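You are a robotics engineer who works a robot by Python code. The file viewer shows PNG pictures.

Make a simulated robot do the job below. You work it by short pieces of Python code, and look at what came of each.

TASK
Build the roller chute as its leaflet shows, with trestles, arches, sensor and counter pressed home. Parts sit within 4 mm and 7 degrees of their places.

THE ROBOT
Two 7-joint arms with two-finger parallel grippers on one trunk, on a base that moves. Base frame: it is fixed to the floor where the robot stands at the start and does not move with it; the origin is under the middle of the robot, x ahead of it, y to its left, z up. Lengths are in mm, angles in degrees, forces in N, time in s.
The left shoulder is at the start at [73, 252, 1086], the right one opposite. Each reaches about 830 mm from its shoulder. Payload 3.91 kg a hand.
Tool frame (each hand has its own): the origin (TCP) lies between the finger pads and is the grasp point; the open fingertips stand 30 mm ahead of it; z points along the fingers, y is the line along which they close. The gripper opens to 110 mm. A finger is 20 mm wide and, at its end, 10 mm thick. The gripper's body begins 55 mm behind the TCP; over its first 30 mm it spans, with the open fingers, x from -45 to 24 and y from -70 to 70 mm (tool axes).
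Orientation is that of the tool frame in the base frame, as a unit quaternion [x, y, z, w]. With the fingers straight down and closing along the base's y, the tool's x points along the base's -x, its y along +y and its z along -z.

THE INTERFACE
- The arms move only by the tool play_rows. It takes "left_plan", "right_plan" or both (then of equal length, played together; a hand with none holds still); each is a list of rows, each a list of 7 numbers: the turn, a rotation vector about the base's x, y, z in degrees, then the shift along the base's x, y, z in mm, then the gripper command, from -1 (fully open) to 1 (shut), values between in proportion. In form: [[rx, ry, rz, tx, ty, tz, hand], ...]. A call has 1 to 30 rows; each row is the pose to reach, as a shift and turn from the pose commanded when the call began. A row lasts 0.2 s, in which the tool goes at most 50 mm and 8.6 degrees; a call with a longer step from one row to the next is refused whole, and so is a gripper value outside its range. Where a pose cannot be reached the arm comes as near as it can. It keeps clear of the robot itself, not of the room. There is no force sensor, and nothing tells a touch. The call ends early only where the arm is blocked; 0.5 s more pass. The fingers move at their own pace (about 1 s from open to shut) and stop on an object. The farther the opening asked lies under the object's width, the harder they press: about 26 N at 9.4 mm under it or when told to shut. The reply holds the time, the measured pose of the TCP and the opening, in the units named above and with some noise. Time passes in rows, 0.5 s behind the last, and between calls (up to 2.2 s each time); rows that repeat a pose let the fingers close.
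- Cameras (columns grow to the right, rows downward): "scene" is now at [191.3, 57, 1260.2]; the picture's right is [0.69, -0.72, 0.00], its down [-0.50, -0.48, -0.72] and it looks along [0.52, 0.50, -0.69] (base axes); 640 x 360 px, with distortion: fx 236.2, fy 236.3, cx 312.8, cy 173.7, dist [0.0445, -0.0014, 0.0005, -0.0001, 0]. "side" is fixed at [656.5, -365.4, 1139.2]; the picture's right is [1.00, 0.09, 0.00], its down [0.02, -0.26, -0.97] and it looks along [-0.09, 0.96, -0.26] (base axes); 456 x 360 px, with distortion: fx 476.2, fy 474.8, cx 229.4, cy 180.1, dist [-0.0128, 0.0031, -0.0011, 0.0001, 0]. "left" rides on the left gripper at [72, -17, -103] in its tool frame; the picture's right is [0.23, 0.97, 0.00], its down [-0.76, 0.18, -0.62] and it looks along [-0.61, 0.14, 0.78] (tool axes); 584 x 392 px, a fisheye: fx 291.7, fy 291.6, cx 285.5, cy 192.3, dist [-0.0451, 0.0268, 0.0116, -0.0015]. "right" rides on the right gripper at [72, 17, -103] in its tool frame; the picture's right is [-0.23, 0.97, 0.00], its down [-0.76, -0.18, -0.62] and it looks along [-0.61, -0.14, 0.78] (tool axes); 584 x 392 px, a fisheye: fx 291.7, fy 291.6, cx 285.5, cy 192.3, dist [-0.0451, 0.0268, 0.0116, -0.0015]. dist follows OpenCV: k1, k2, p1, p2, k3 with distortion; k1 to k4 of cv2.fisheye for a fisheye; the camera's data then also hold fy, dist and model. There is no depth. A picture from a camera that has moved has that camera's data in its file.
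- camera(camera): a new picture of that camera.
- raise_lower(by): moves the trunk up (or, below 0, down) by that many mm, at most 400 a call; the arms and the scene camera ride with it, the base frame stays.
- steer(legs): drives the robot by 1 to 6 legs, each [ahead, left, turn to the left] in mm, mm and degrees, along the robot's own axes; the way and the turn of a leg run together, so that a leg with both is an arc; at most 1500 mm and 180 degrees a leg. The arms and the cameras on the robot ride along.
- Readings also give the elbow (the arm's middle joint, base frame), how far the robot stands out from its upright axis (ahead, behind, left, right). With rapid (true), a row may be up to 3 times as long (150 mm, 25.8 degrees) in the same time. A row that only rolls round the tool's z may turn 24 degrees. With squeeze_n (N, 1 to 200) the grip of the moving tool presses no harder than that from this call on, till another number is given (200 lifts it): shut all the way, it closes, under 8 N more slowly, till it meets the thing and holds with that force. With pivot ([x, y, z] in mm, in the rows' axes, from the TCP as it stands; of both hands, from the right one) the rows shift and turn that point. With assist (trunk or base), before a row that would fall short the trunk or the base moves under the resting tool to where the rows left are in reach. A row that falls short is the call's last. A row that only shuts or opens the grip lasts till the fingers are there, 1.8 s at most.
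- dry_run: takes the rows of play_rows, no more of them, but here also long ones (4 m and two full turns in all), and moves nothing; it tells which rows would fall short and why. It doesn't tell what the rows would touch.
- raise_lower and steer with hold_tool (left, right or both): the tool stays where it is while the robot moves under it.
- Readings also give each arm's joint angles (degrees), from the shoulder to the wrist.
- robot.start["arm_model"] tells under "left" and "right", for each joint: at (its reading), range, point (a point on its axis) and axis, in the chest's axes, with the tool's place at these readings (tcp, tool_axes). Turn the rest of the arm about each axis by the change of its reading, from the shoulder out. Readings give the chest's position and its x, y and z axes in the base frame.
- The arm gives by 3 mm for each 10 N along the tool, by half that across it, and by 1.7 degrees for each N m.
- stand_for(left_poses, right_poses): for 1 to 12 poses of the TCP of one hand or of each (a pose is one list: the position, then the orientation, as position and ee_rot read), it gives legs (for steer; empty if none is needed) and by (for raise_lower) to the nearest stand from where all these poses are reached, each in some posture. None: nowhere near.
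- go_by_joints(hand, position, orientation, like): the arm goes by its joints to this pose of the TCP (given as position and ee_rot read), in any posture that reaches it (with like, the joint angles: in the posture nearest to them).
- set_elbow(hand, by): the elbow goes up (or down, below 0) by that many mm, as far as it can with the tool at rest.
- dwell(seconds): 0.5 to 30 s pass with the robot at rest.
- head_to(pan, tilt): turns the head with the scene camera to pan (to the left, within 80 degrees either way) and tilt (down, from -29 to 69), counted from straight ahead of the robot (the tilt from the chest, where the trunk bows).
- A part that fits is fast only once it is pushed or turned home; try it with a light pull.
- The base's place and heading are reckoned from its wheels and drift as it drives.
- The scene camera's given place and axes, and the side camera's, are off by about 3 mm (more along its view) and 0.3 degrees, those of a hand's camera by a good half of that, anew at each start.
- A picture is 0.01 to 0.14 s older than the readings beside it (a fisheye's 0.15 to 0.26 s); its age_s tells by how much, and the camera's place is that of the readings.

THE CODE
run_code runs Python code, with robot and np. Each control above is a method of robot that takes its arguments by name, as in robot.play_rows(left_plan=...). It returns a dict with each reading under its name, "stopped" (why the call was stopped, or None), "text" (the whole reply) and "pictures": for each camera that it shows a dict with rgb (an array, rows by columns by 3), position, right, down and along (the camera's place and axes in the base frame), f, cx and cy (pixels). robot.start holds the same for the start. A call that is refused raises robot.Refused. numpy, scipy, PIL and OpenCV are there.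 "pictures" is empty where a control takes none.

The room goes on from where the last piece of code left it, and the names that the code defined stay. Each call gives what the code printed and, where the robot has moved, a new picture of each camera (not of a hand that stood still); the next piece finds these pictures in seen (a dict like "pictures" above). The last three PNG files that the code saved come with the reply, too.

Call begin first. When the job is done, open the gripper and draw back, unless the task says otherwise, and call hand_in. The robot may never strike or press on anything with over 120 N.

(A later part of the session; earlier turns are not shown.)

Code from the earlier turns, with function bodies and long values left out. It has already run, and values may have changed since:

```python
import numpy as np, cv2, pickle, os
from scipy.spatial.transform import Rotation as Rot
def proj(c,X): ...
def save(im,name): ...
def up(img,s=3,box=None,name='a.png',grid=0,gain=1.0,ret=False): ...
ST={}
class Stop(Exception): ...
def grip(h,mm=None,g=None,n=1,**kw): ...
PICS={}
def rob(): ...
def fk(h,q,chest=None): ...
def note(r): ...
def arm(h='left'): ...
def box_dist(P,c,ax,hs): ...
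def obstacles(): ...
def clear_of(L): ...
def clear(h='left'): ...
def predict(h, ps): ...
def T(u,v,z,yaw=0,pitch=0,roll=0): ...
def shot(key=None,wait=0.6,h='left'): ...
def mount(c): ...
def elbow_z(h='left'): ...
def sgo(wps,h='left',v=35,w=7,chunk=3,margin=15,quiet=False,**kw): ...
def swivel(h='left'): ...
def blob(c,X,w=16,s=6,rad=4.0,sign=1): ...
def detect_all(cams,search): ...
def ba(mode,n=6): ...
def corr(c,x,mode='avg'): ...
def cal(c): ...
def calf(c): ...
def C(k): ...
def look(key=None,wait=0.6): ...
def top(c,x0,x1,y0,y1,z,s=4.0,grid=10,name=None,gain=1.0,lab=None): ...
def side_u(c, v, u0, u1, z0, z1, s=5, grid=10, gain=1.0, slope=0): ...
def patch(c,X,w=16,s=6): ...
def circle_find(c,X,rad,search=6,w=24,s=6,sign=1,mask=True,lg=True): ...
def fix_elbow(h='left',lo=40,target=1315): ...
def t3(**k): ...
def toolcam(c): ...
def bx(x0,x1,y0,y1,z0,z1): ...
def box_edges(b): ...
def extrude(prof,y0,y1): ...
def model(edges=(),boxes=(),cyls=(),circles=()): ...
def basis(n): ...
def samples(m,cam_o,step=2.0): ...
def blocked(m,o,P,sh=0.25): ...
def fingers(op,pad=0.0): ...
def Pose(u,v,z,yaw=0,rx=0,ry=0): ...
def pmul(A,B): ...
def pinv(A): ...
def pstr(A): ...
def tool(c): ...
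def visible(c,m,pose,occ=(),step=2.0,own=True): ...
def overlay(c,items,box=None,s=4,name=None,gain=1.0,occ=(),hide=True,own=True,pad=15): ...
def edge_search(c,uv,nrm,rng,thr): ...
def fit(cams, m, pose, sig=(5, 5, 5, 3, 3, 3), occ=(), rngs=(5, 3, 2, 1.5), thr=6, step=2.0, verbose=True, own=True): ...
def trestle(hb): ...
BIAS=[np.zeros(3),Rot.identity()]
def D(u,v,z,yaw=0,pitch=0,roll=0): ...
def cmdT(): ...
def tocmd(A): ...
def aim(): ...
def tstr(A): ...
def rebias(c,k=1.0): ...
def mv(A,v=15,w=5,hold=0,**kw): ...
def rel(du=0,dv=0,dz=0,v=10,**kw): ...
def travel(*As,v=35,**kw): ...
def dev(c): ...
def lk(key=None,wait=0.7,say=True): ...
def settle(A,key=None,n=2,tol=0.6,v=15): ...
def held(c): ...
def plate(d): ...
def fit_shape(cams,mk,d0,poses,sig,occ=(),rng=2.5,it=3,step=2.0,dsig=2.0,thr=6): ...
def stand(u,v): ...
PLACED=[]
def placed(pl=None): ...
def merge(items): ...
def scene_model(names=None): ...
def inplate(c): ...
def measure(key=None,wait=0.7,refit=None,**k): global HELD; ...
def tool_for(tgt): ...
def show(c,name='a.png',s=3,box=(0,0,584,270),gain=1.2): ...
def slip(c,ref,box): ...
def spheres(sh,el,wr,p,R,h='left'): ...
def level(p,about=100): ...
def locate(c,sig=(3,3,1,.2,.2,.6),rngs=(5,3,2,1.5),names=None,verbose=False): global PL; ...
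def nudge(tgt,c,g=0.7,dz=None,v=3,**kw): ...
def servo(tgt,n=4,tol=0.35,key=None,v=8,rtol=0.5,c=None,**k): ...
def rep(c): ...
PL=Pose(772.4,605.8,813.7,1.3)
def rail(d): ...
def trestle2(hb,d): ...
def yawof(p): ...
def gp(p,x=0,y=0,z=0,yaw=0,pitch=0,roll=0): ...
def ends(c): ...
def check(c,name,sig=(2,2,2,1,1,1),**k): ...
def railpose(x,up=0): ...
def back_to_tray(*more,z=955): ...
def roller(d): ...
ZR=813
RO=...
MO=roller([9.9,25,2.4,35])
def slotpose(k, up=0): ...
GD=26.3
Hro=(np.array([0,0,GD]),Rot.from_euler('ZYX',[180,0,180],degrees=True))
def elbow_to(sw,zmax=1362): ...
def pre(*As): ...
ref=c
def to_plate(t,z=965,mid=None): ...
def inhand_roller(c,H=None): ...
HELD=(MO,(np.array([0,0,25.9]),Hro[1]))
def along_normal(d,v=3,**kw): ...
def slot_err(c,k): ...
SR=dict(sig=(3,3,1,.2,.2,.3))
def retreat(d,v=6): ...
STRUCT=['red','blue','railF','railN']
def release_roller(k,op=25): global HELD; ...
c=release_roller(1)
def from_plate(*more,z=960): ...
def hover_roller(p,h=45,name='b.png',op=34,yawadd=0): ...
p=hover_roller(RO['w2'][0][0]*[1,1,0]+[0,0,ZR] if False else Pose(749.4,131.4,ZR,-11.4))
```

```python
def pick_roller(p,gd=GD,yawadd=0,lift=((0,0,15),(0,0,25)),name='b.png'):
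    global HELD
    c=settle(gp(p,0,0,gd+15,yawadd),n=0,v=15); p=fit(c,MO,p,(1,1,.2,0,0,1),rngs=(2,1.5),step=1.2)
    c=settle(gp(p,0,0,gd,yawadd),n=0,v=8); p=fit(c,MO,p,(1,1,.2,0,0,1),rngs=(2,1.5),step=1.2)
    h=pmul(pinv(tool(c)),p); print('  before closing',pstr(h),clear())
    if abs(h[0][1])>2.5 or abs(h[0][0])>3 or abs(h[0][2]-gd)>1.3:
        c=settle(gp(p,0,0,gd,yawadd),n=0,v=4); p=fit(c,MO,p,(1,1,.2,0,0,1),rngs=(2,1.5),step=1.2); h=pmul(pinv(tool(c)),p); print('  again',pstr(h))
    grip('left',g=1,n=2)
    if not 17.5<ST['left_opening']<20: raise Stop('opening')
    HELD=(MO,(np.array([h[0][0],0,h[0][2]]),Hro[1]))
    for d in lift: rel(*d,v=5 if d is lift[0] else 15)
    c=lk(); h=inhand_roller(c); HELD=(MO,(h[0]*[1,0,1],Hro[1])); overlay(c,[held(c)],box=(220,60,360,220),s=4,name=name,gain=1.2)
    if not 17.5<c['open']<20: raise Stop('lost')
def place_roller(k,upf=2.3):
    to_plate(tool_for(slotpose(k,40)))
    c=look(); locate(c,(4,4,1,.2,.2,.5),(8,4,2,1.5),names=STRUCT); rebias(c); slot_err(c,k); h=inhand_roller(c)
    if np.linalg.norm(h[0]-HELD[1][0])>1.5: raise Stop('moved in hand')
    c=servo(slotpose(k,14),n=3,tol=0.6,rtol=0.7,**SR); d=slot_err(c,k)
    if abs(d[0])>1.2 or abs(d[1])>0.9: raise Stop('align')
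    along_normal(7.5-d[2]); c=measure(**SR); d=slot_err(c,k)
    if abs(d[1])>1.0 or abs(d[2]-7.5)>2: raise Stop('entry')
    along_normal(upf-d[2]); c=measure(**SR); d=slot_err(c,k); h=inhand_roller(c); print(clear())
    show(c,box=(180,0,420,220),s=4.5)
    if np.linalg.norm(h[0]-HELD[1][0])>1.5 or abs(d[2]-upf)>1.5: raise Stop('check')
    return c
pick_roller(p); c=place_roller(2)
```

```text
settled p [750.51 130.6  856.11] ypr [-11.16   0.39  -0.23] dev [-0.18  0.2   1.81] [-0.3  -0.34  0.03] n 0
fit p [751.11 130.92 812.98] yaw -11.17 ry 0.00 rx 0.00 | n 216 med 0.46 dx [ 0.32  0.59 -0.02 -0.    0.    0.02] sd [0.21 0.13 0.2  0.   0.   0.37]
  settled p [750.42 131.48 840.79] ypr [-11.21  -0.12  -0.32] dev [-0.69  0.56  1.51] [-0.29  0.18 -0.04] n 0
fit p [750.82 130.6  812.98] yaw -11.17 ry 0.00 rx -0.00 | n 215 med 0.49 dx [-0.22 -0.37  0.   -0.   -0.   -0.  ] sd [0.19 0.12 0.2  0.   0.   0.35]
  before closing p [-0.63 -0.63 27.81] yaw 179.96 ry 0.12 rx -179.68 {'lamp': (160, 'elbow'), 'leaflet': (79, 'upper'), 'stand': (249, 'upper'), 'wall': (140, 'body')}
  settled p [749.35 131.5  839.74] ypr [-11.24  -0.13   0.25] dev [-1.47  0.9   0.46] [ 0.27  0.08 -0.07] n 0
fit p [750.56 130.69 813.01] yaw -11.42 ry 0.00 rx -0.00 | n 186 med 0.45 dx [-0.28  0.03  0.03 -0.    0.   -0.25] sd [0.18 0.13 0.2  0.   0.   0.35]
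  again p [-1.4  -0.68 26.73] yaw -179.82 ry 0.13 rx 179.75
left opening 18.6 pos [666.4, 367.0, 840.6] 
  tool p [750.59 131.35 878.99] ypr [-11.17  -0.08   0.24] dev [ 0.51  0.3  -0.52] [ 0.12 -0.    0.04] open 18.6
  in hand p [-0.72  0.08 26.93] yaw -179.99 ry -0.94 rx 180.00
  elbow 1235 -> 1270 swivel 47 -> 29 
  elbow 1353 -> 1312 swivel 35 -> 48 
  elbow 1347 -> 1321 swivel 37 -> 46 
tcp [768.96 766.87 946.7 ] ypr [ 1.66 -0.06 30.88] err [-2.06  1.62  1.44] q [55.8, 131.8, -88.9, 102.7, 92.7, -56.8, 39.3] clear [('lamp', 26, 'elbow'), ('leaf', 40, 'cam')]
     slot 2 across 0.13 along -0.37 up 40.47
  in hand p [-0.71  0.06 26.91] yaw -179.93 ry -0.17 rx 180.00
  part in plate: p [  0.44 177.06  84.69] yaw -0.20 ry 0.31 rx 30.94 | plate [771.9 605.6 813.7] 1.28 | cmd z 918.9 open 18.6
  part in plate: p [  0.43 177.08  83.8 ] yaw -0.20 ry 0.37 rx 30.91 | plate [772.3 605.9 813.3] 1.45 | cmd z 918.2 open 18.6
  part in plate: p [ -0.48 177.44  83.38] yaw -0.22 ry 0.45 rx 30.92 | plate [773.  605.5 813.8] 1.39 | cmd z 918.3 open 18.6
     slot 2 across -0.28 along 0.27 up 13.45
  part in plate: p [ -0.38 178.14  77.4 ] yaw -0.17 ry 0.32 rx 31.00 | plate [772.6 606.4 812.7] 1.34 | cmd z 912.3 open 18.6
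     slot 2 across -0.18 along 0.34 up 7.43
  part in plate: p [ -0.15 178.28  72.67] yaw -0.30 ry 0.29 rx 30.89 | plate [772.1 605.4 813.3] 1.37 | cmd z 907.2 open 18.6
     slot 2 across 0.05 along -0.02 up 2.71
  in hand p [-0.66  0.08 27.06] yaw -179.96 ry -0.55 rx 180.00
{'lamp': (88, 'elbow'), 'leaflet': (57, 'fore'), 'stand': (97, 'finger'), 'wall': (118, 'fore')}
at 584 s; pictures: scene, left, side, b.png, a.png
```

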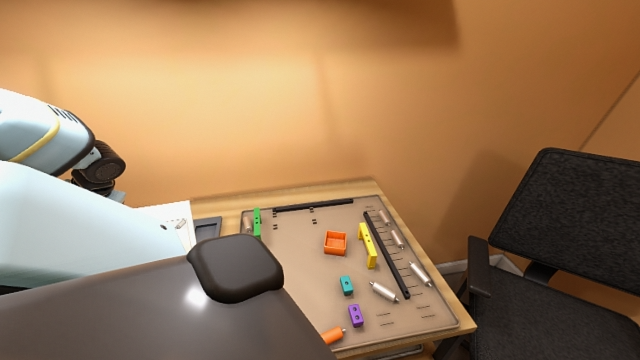

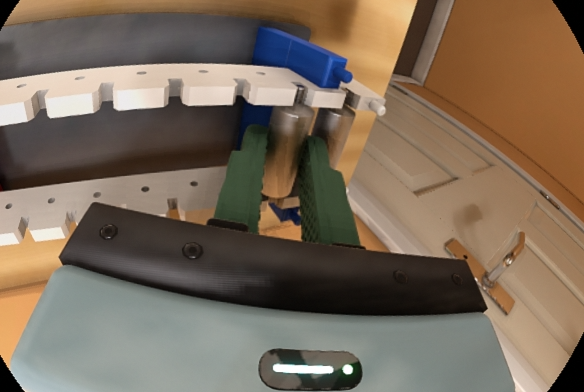

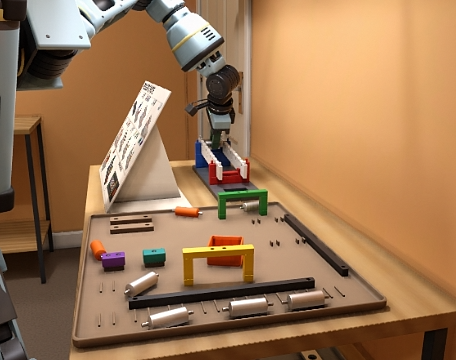

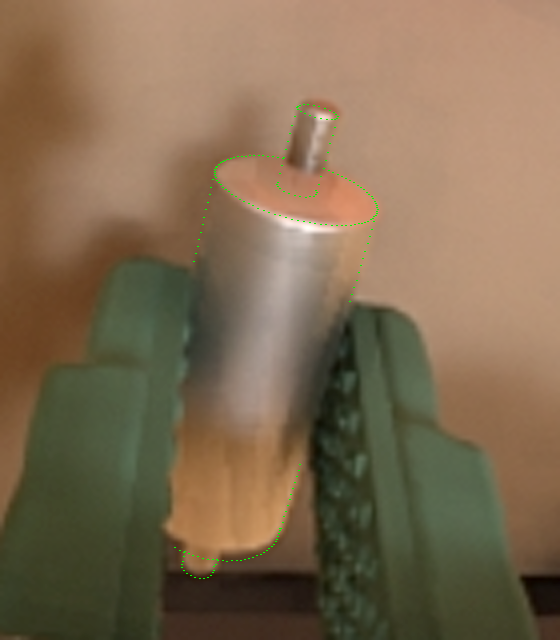

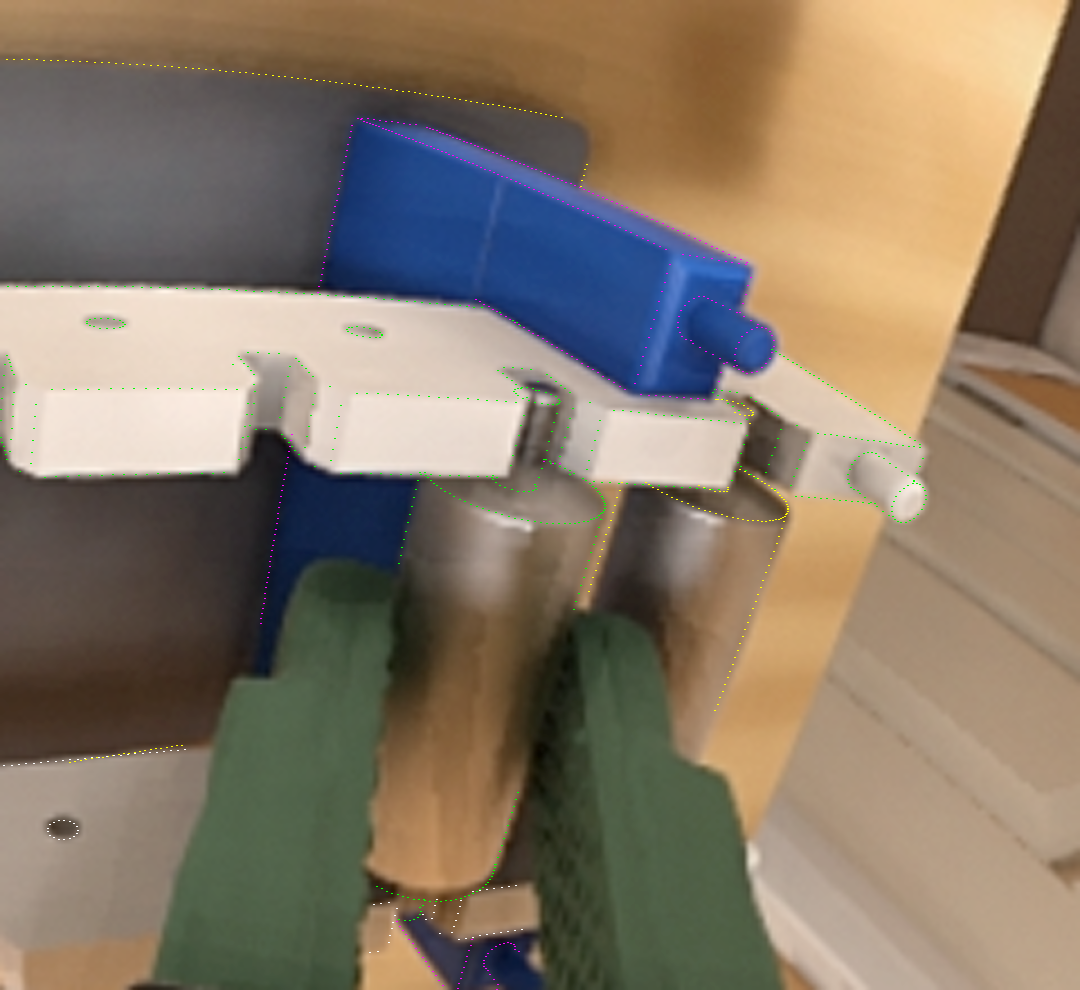

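```python
c=release_roller(2,24); check(c,'ro1',(2,1,1,0,1,1),step=1.2,rngs=(3,2,1.5)); show(c,box=(130,0,420,220),s=4)
def to_plate(t,z=945):
    travel(D(735,300,z,0),D(773,400,z,1.3,0,15),(np.array([t[0][0],t[0][1],max(z,t[0][2])]),t[1]),t,v=32)
def from_plate(*more,z=945):
    A=aim(); travel((np.array([A[0][0],A[0][1],max(z,A[0][2])]),A[1]),D(773,420,z,0,0,10),D(750,310,z,0),*more,v=32)
from_plate(D(620,170,935,-70),D(530,95,925,-136))
p=hover_roller(Pose(520,86.8,ZR,-136.1))
```

```text
left opening 23.5 pos [476.8, 977.2, 909.4] 
  part in plate: - | plate [772.  605.5 814.2] 1.36 | cmd z 952.7 open 23.5
   ro2 p [ -0.21 178.91  70.03] yaw -0.08 ry 0.12 rx 31.00 | off [-0.01  0.33  0.05]
   ro1 p [ -1.02 207.15  72.73] yaw 0.33 ry 0.44 rx 31.00 | off [-0.82  0.73 -0.17]
  elbow 1230 -> 1309 swivel 69 -> 47 
  elbow 1250 -> 1288 swivel 62 -> 51 
tcp [530.16  95.31 924.8 ] ypr [-135.97   -0.1     0.06] err [-2.13  1.01  2.04] q [-37.3, 144.8, 47.5, 110.7, 103.9, -59.4, -12.6] clear [('lamp', 74, 'elbow'), ('leaf', 39, 'cam')]
left opening 33.6 pos [471.0, 261.7, 924.7] 
tcp [520.91  90.23 882.5 ] ypr [-135.97   -0.1     0.06] err [-1.37  4.13  0.44] q [-47.5, 144.9, 52.9, 108.4, 96.0, -60.6, -8.8] clear []
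  tool p [520.74  89.13 883.27] ypr [-135.91   -0.12    0.05] dev [ 0.74  2.33 -1.03] [ 0.05 -0.12  0.19] open 33.6
fit p [520.73  87.25 813.01] yaw -136.58 ry 0.00 rx 0.00 | n 200 med 0.26 dx [-0.84  0.18  0.01  0.    0.   -0.48] sd [0.23 0.12 0.2  0.   0.   0.39]
at 607 s; pictures: scene, left, side, a.png, b.png
```

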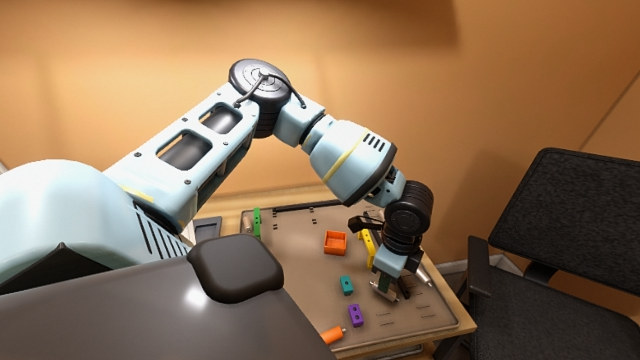

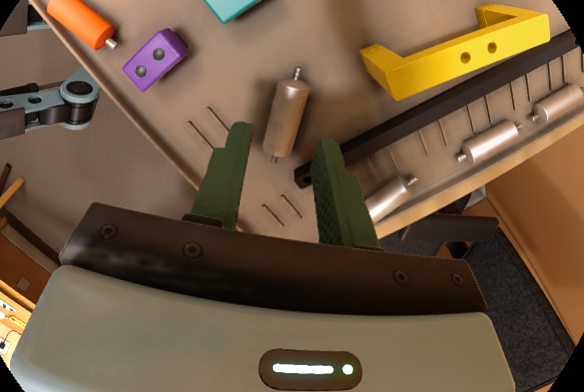

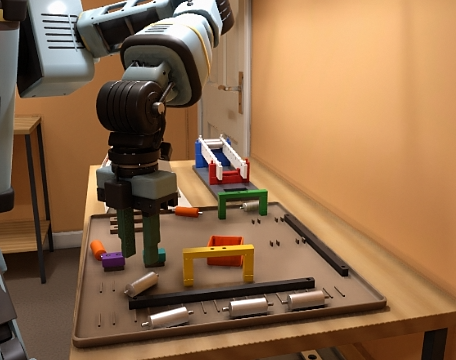

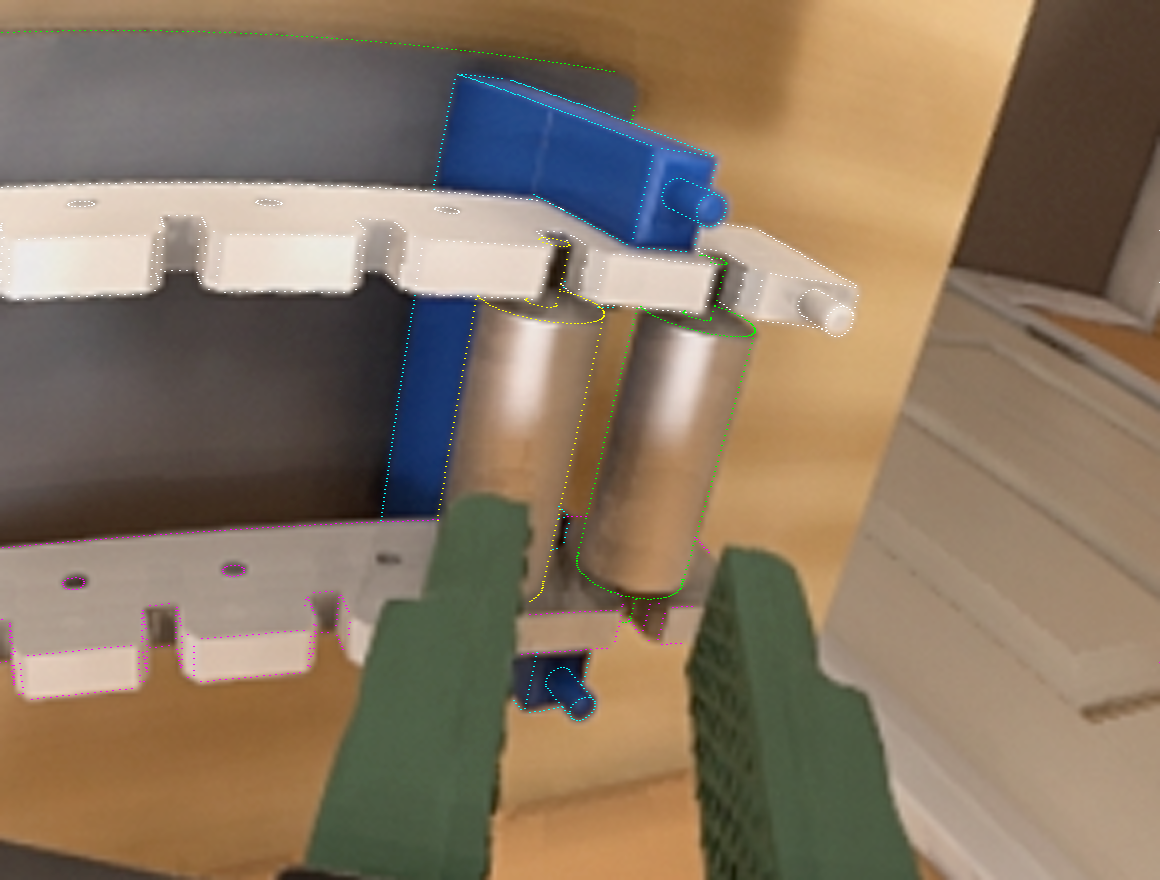

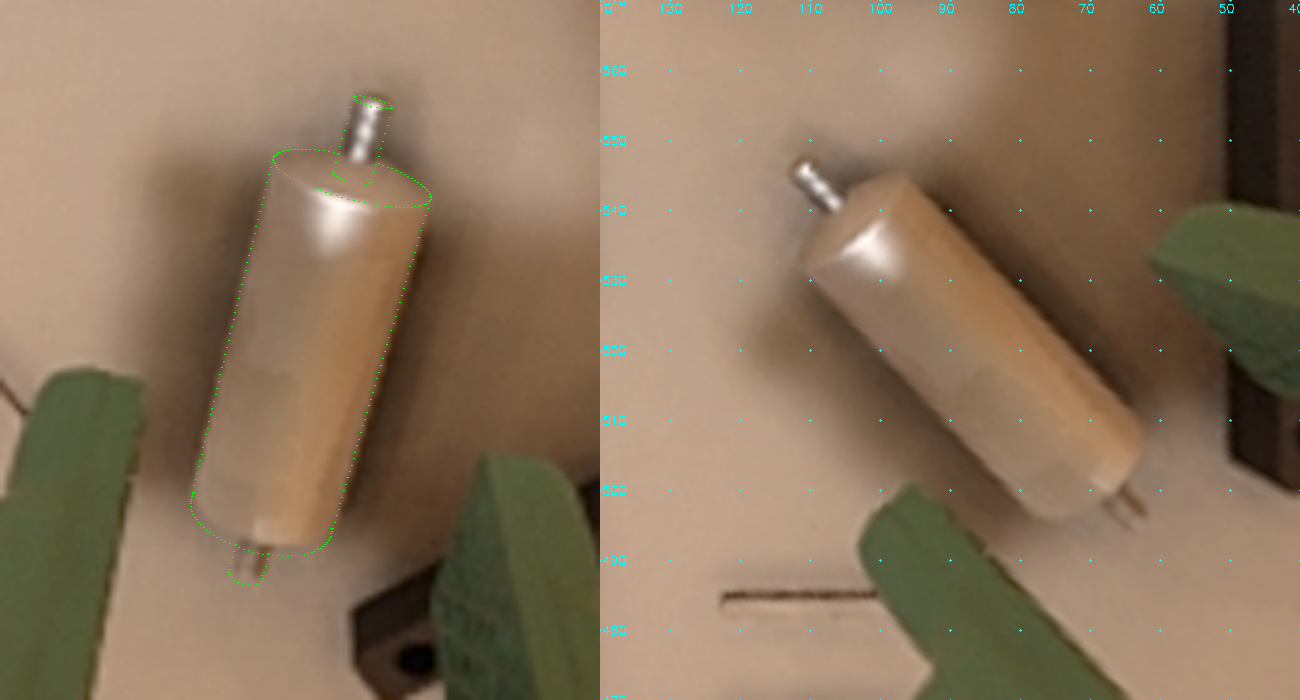

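```python
def to_plate(t,z=945):
    A=aim(); travel((np.array([A[0][0],A[0][1],max(930,A[0][2])]),A[1]),D(735,300,z,0),D(773,400,z,1.3,0,15),(np.array([t[0][0],t[0][1],max(z,t[0][2])]),t[1]),t,v=32)
pick_roller(p); c=place_roller(3)
c=release_roller(3,24); show(c,box=(130,0,460,220),s=3.5)
from_plate(D(620,100,935,0),D(560,10,925,10))
p=hover_roller(Pose(549.7,-17.4,ZR,14.6),op=30)
```

```text
settled p [521.27  85.14 854.25] ypr [-136.39   -0.06    0.1 ] dev [ 0.54 -2.12 -0.06] [-0.03 -0.11  0.2 ] n 0
fit p [521.09  86.23 813.04] yaw -136.62 ry 0.00 rx 0.00 | n 202 med 0.38 dx [ 0.45  0.99  0.04  0.    0.   -0.04] sd [0.18 0.11 0.2  0.   0.   0.31]
  settled p [520.92  85.86 839.94] ypr [-136.83   -0.07    0.08] dev [-0.17 -0.37  0.59] [-0.01 -0.1  -0.21] n 0
fit p [520.53  85.87 813.08] yaw -136.66 ry 0.00 rx -0.00 | n 207 med 0.48 dx [ 0.65 -0.13  0.04  0.    0.   -0.04] sd [0.17 0.11 0.2  0.   0.   0.3 ]
  before closing p [-0.31 -0.31 26.85] yaw 179.83 ry 0.07 rx 179.92 {'lamp': (179, 'elbow'), 'leaflet': (89, 'upper'), 'stand': (245, 'upper'), 'wall': (210, 'elbow')}
left opening 19.0 pos [465.6, 250.2, 839.6] 
  tool p [521.64  86.43 880.81] ypr [-136.81   -0.09    0.08] dev [0.63 0.38 1.17] [ 0.01 -0.07 -0.08] open 19.0
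  in hand p [-0.46  0.09 26.82] yaw -179.95 ry -0.05 rx 180.00
  elbow 1218 -> 1228 swivel 62 -> 60 
  elbow 1242 -> 1262 swivel 64 -> 58 
  elbow 1241 -> 1291 swivel 65 -> 51 
  elbow 1248 -> 1306 swivel 65 -> 49 
  elbow 1345 -> 1314 swivel 33 -> 45 
  elbow 1343 -> 1311 swivel 27 -> 40 
tcp [768.44 738.5  943.6 ] ypr [ 1.26 -0.28 30.92] err [-1.66  1.81  1.37] q [59.5, 130.6, -86.5, 105.4, 89.1, -62.5, 43.5] clear [('lamp', 34, 'elbow'), ('leaf', 41, 'cam')]
     slot 3 across -0.90 along -0.06 up 40.81
  in hand p [-0.47  0.01 26.82] yaw -179.97 ry -0.05 rx 180.00
  part in plate: p [ -0.25 148.96  80.49] yaw -0.04 ry 0.24 rx 31.08 | plate [772.7 605.6 814.1] 1.36 | cmd z 915.6 open 18.6
     slot 3 across -0.05 along -0.36 up 13.56
  part in plate: p [ -0.02 149.34  75.22] yaw -0.05 ry 0.16 rx 30.98 | plate [771.5 605.9 813. ] 1.31 | cmd z 909.6 open 18.6
     slot 3 across 0.18 along -0.53 up 8.27
  part in plate: p [  0.37 150.95  69.  ] yaw -0.08 ry 0.19 rx 30.95 | plate [772.8 605.8 813.9] 1.36 | cmd z 903.6 open 18.6
     slot 3 across 0.57 along 0.42 up 1.91
  in hand p [-0.07  0.08 27.04] yaw -179.99 ry -1.25 rx 180.00
{'lamp': (97, 'elbow'), 'leaflet': (54, 'fore'), 'stand': (98, 'finger'), 'wall': (116, 'fore')}
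left opening 23.4 pos [487.3, 952.9, 905.4] 
  part in plate: - | plate [772.  605.6 813.1] 1.36 | cmd z 949.1 open 23.4
   ro3 p [  0.08 150.92  67.59] yaw 0.16 ry 0.08 rx 31.00 | off [0.28 0.19 0.54]
  elbow 1237 -> 1310 swivel 67 -> 47 
  elbow 1249 -> 1282 swivel 60 -> 49 
  elbow 1226 -> 1228 swivel 63 -> 63 
tcp [561.76  10.71 924.2 ] ypr [ 9.81 -0.25 -0.05] err [-1.29  3.29  0.46] q [-62.6, 146.6, 79.6, 87.1, 92.6, -80.9, 123.4] clear [('lamp', 75, 'elbow'), ('leaf', 41, 'cam')]
left opening 29.3 pos [528.1, 192.2, 924.2] 
  elbow 1161 -> 1159 swivel 82 -> 82 
STOPPED None [-1.62 29.46 38.86] 4.43582462251901
time_s: 662.1
left_position: [527.8, 189.6, 921.9]
left_ee_rot: [-0.253, 0.967, -0.001, -0.002]
left_opening: 29.3
left_joint angles: [-65.6, 146.6, 84.0, 86.7, 89.9, -83.4, 123.9]
left_elbow: [521.6, 499.3, 1144.7]
left hand out of reach, approached as far as the arm can: row 1 (row 1: joint 1, 2 at its end (1 is at the shoulder); short by 22.0 mm and 2.0 degrees)
right_position: [-21.5, -13.8, 1130.5]
right_ee_rot: [0.35, 0.937, 0.002, 0.001]
right_opening: 109.9
right_joint angles: [120.0, 78.2, -55.0, 137.8, -57.8, 114.5, -113.0]
right_elbow: [-278.4, -107.9, 1175.5]
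left joints allow a turn about the tool's z of: [290.0, -40.0]
trunk travel left (down, up): [-416.0, 98.0]
robot x, y, heading: [-14.2, 415.9, -40.9]
stands out: [621.0, 284.0, 481.0, 644.0]
chest position: [16.9, 392.4, 1162.2]
chest axes: [[0.6816, -0.5955, -0.4252], [0.6579, 0.7531, 0.0], [0.3202, -0.2797, 0.9051]]
head pan, tilt: [50.1, 35.0]
Traceback (most recent call last):
  File "code84", line 7, in <module>
    p=hover_roller(Pose(549.7,-17.4,ZR,14.6),op=30)
  File "code81", line 19, in hover_roller
    grip('left',op); travel(gp(p,0,0,GD+h,yawadd)); c=lk(); rebias(c)
                     ~~~~~~^^^^^^^^^^^^^^^^^^^^^^^
Stop: None
at 662 s; pictures: scene, left, side, b.png, a.png
```

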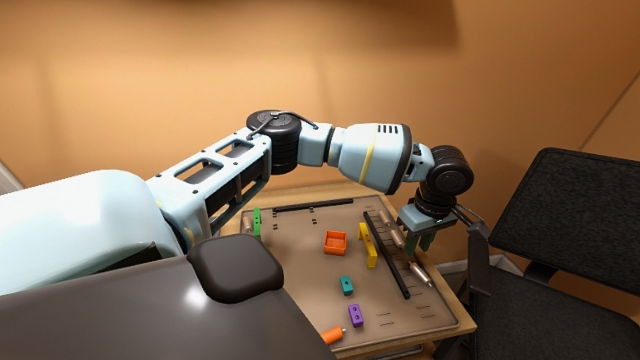

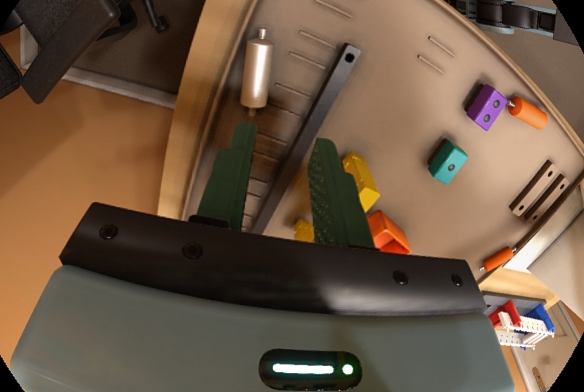

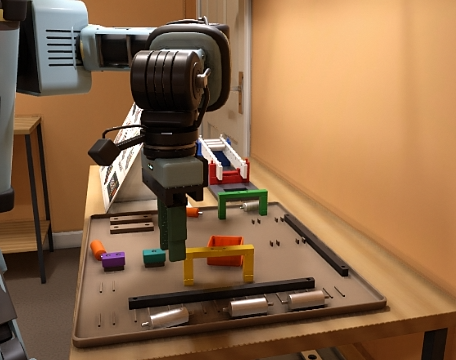

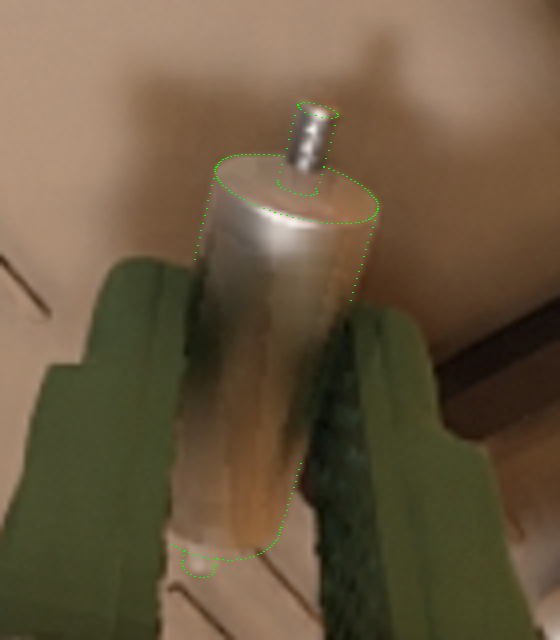

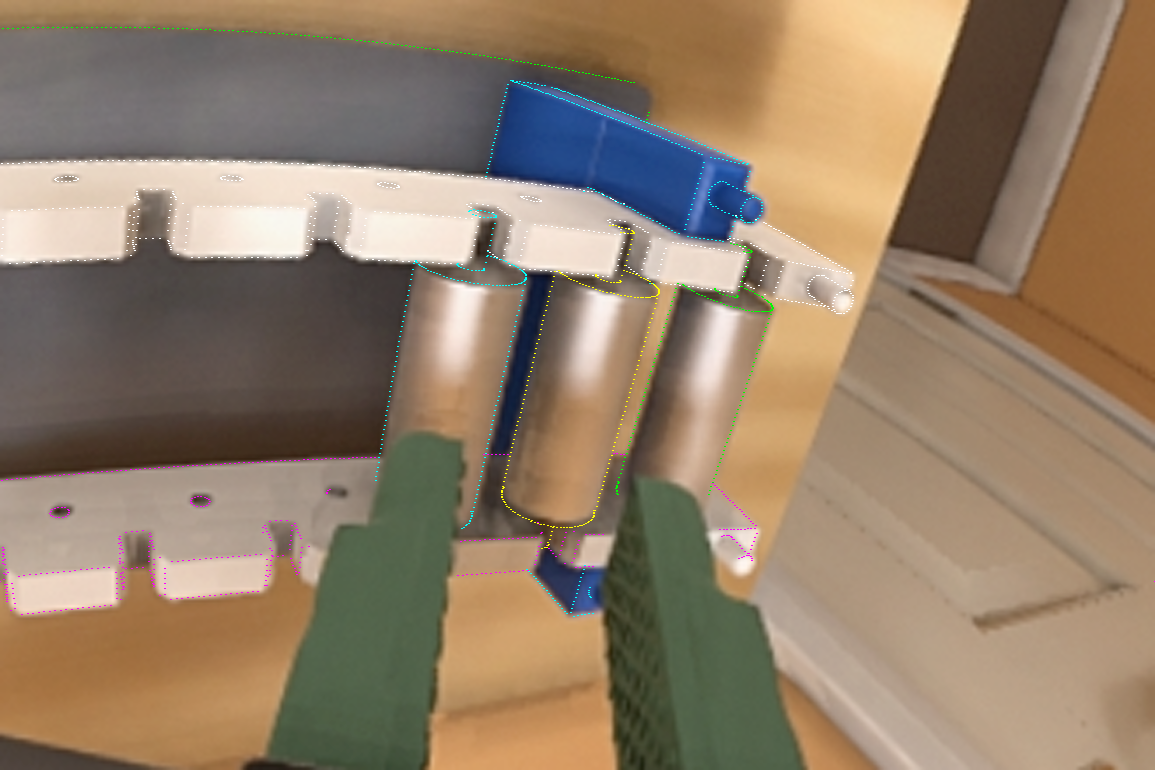

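```python
BIAS[0]=np.zeros(3); BIAS[1]=Rot.identity()
mv(D(580,130,935,10),v=25); arm()
stand(122,250); arm()
travel(D(560,0,925,12)); c=lk('Y6')
p=hover_roller(Pose(549.7,-17.4,ZR,14.6),op=30,name='a.png'); arm(); PICS['Y7']=shot()
travel(D(560,25,900,14)); c=lk('Y8')
up(C('Y8'),5,(130,20,330,200),'b.png',grid=10,gain=1.3)
```

```text
q [-50.6, 128.1, 66.1, 112.3, 93.5, -75.2, 127.9] sh [ 371.37  476.97 1157.48] el [ 694.83  406.37 1202.53] wr [ 581.1   129.76 1126.09] tcp [581.18 127.94 935.3 ]
walk [[128.41514203460133, -73.80015169475259, 0]] None -> [125.   256.12   0.  ] -41.1
q [-50.6, 128.1, 66.1, 112.3, 93.5, -75.2, 127.9] sh [ 368.65  331.73 1155.23] el [ 692.09  260.99 1200.31] wr [ 578.27  -15.61 1123.97] tcp [578.21 -15.95 934.7 ]
  elbow 1200 -> 1307 swivel 75 -> 46 
tcp [561.59   1.58 925.9 ] ypr [11.95 -0.25 -0.05] err [1.59 1.58 0.9 ] q [-27.3, 141.6, 32.7, 117.2, 106.2, -50.9, 130.1] clear [('lamp', 72, 'elbow')]
  tool p [560.4    0.14 925.52] ypr [11.98 -0.23 -0.05] dev [0.4  0.14 0.52] [-0.09  0.21 -0.02] open 29.3
left opening 29.3 pos [530.6, 183.7, 925.6] 
tcp [550.59 -17.59 884.5 ] ypr [14.71  0.03  0.11] err [ 0.89 -0.19  0.2 ] q [-39.0, 142.1, 39.8, 113.2, 98.7, -52.3, 137.8] clear []
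  tool p [549.84 -18.03 884.38] ypr [14.73 -0.05  0.08] dev [ 0.14 -0.63  0.08] [0.06 0.07 0.13] open 29.3
fit p [549.33 -16.83 812.98] yaw 14.47 ry 0.00 rx 0.00 | n 234 med 0.44 dx [-0.22  0.64 -0.02  0.    0.   -0.13] sd [0.23 0.14 0.2  0.   0.   0.43]
q [-39.0, 142.2, 39.7, 113.1, 98.8, -52.2, 137.7] sh [ 367.91  331.97 1158.43] el [ 659.55  203.92 1259.36] wr [ 550.19  -18.04 1074.79] tcp [550.74 -17.75 884.4 ]
tcp [561.46  24.35 899.7 ] ypr [14.2  -0.08  0.14] err [ 1.6  -1.29 -0.22] q [-35.4, 132.5, 39.7, 120.9, 94.5, -56.9, 137.5] clear []
  tool p [561.13  23.73 899.88] ypr [14.15 -0.03  0.11] dev [ 1.13 -1.27 -0.12] [0.1  0.05 0.15] open 29.3
at 673 s; pictures: scene, right, left, side, a.png, b.png
```

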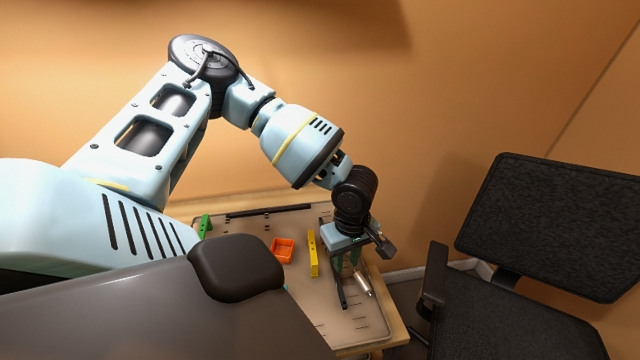

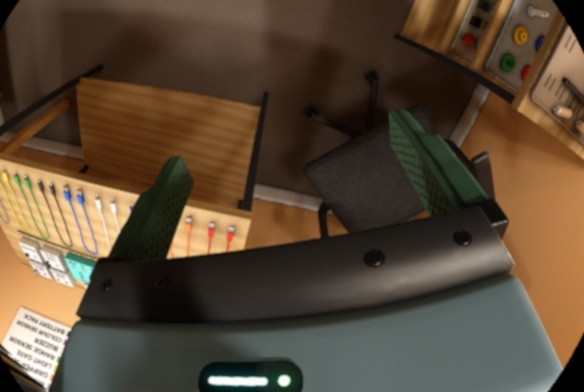

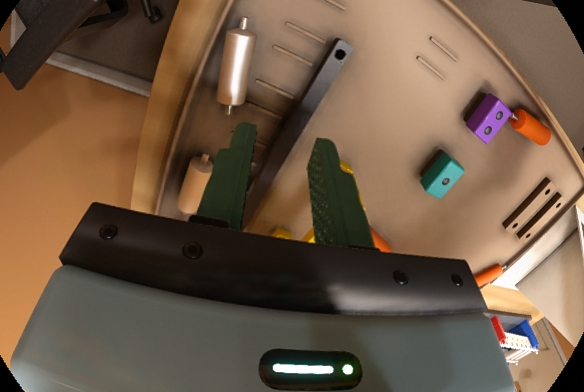

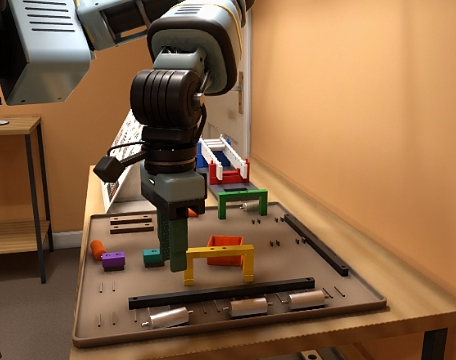

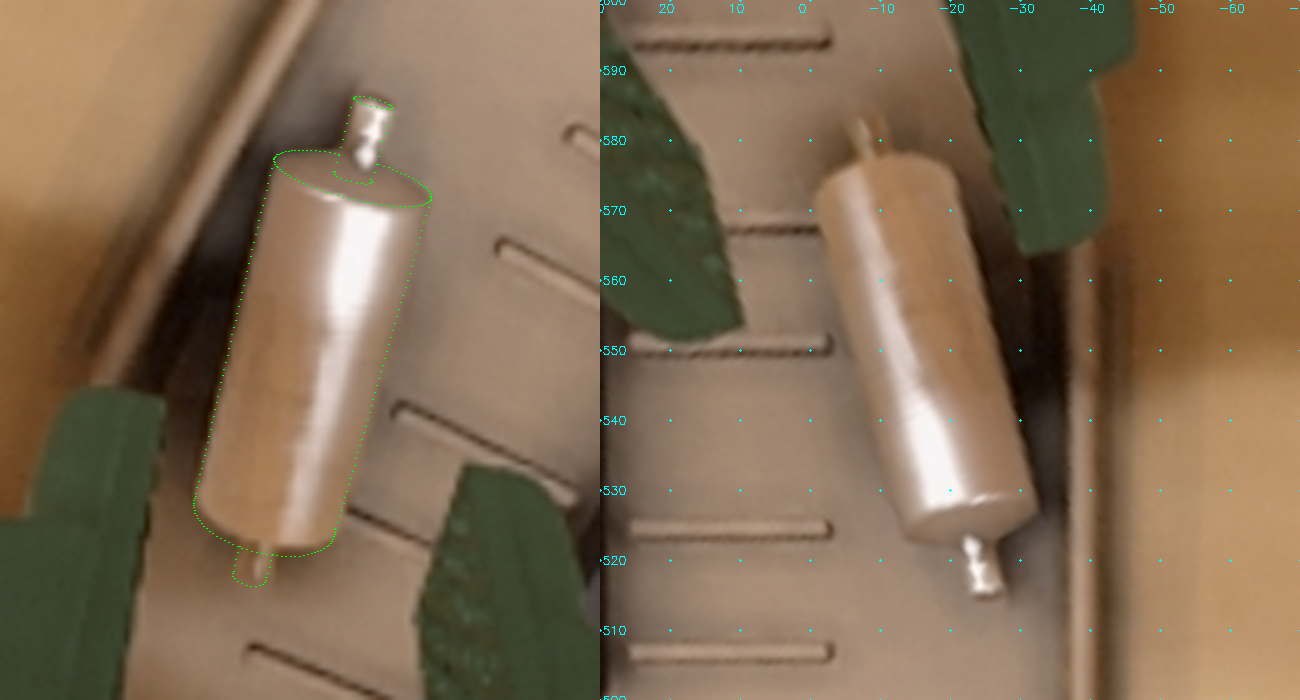

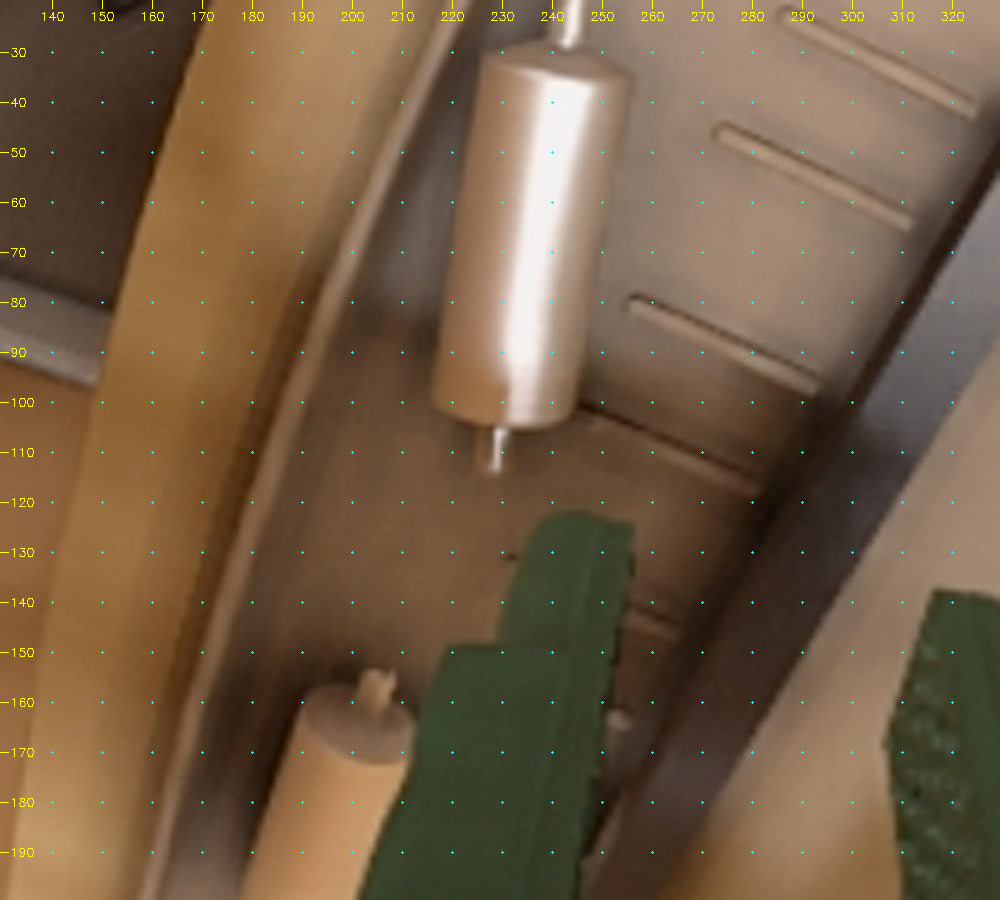

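```python
ims=[]
for k in('Y7','Y8','Y5','Y4','A2'):
    c=C(k); print(k,c['position']); ims.append(top(c,500,560,-56,0,813,6))
save(np.hstack(ims),'a.png')
ims=[]
for k in('Y0','Y1','Y2','V4','P0','P5'):
    c=C(k); print(k,c['position']); ims.append(top(c,730,850,360,436,813,5,gain=1.2))
save(np.vstack([np.hstack(ims[:3]),np.hstack(ims[3:])]),'b.png')
```

```text
Y7 [483.11 -51.84 987.34]
Y8 [ 494.02   -9.52 1002.71]
Y5 [ 428.18  173.37 1037.5 ]
Y4 [ 486.99   24.97 1036.75]
A2 [ 464.95  183.54 1054.25]
Y0 [ 666.66  334.86 1052.47]
Y1 [ 587.2   316.56 1037.27]
Y2 [ 665.72  105.02 1036.47]
V4 [ 643.51  402.21 1028.59]
P0 [ 699.98  464.78 1032.6 ]
P5 [699.71 594.9  973.38]
at 673 s; pictures: a.png, b.png
```

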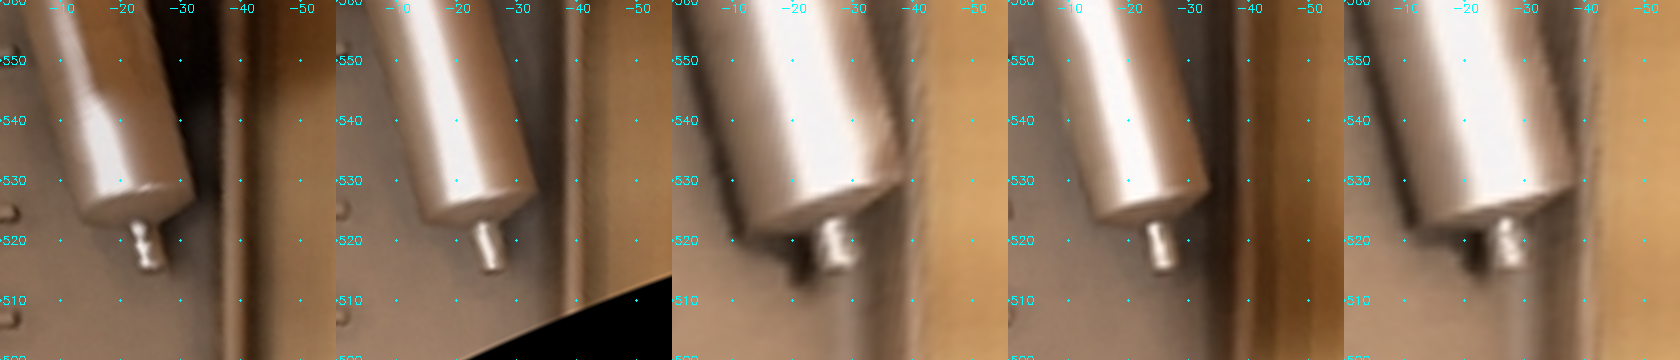

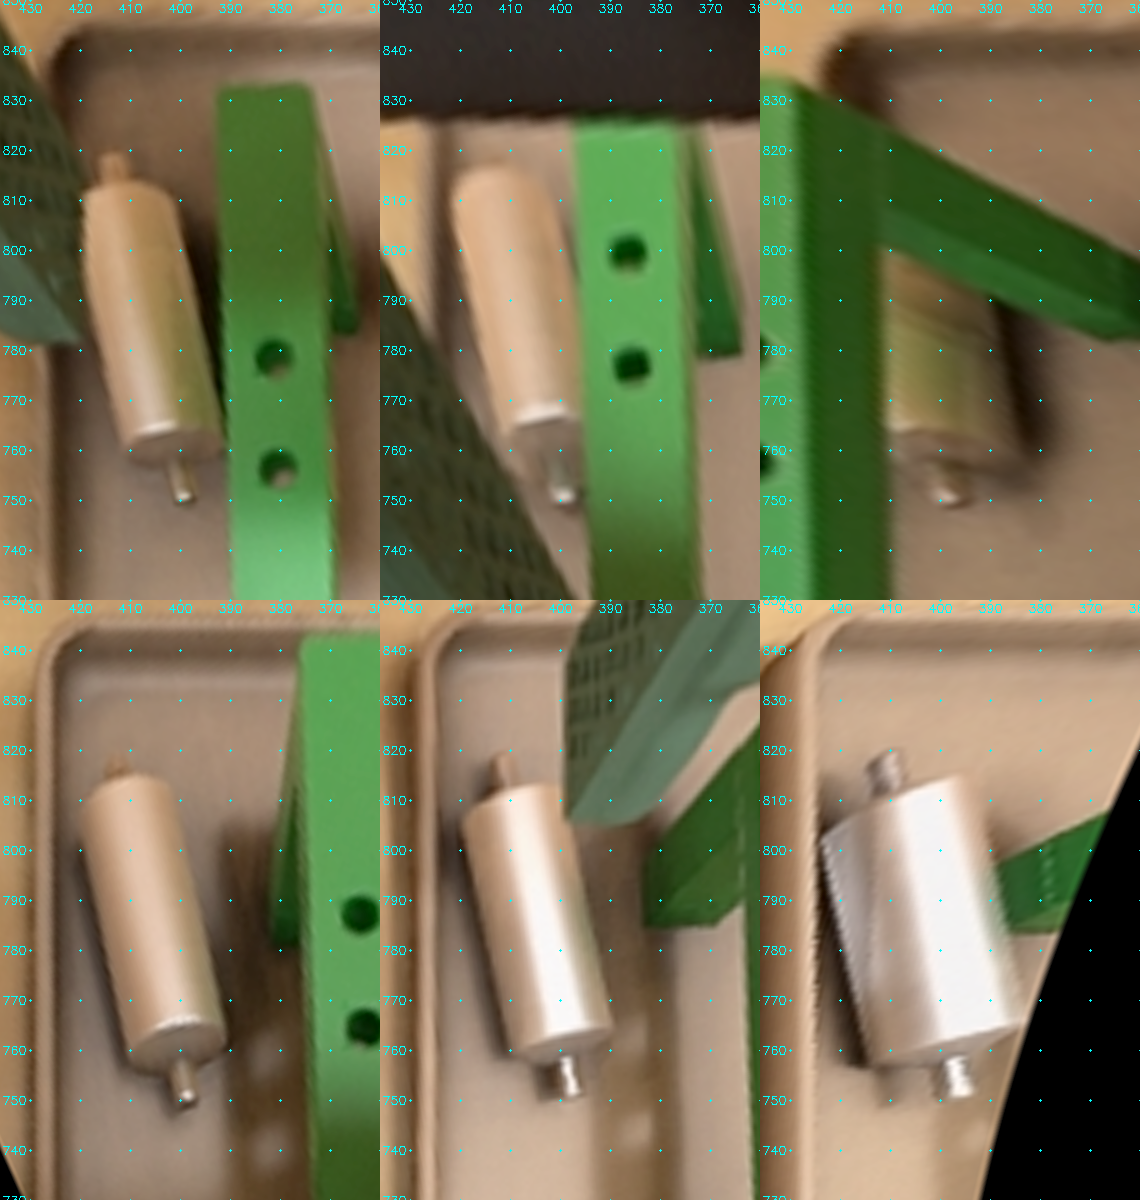

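```python
def corral(u,v,yaw,op0=50,ztip=816.3,op1=22.5):
    grip('left',op0)
    travel(D(u,v,ztip+30+28,yaw)); c=settle(D(u,v,ztip+30+10,yaw),n=1,v=10)
    c=settle(D(u,v,ztip+30,yaw),n=0,v=5)
    for op in np.linspace(op0,op1,5)[1:]: grip('left',op)
    c=lk(); grip('left',op1+4.5); return c
c=corral(549.3,-11.5,2)
c=lk(); p=fit(c,MO,Pose(549.3,-12,ZR,3),(3,2,.2,0,0,3),rngs=(4,2,1.5),step=1.2)
save(np.hstack([overlay(c,[(MO,p)],box=(220,60,360,220),s=4.375,gain=1.3),top(c,500,600,-60,40,ZR,7,gain=1.3)]),'a.png')
```

```text
left opening 50.3 pos [523.3, 204.8, 899.4] 
tcp [549.81 -11.83 873.  ] ypr [ 1.97 -0.03  0.47] err [ 0.65 -0.96 -1.22] q [-44.5, 138.9, 44.7, 113.4, 93.7, -55.9, 126.7] clear []
  settled p [547.58 -12.31 856.07] ypr [ 1.99 -0.11  0.23] dev [-1.72 -0.81 -0.23] [ 0.23  0.11 -0.02] n 1
  settled p [550.06 -10.5  847.68] ypr [ 1.98 -0.15 -0.22] dev [0.76 1.   1.38] [-0.23  0.14 -0.02] n 0
left opening 43.3 pos [524.2, 168.5, 847.4] 
left opening 36.3 pos [524.0, 168.2, 847.5] 
left opening 29.4 pos [524.0, 168.0, 847.5] 
left opening 22.5 pos [524.0, 168.1, 847.5] 
  tool p [549.5  -10.86 847.49] ypr [ 1.98  0.11 -0.46] dev [-0.18  0.14  0.5 ] [-0.34 -0.19 -0.01] open 22.5
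left opening 26.7 pos [524.0, 168.1, 847.5] 
  tool p [549.5  -10.86 847.49] ypr [ 1.98  0.11 -0.46] dev [-0.18  0.14  0.5 ] [-0.34 -0.19 -0.01] open 26.7
fit p [547.52 -11.95 812.99] yaw 3.98 ry 0.00 rx -0.00 | n 138 med 0.62 dx [-1.78  0.14 -0.01 -0.    0.    0.98] sd [0.2  0.19 0.2  0.   0.   0.55]
at 683 s; pictures: scene, left, side, a.png
```

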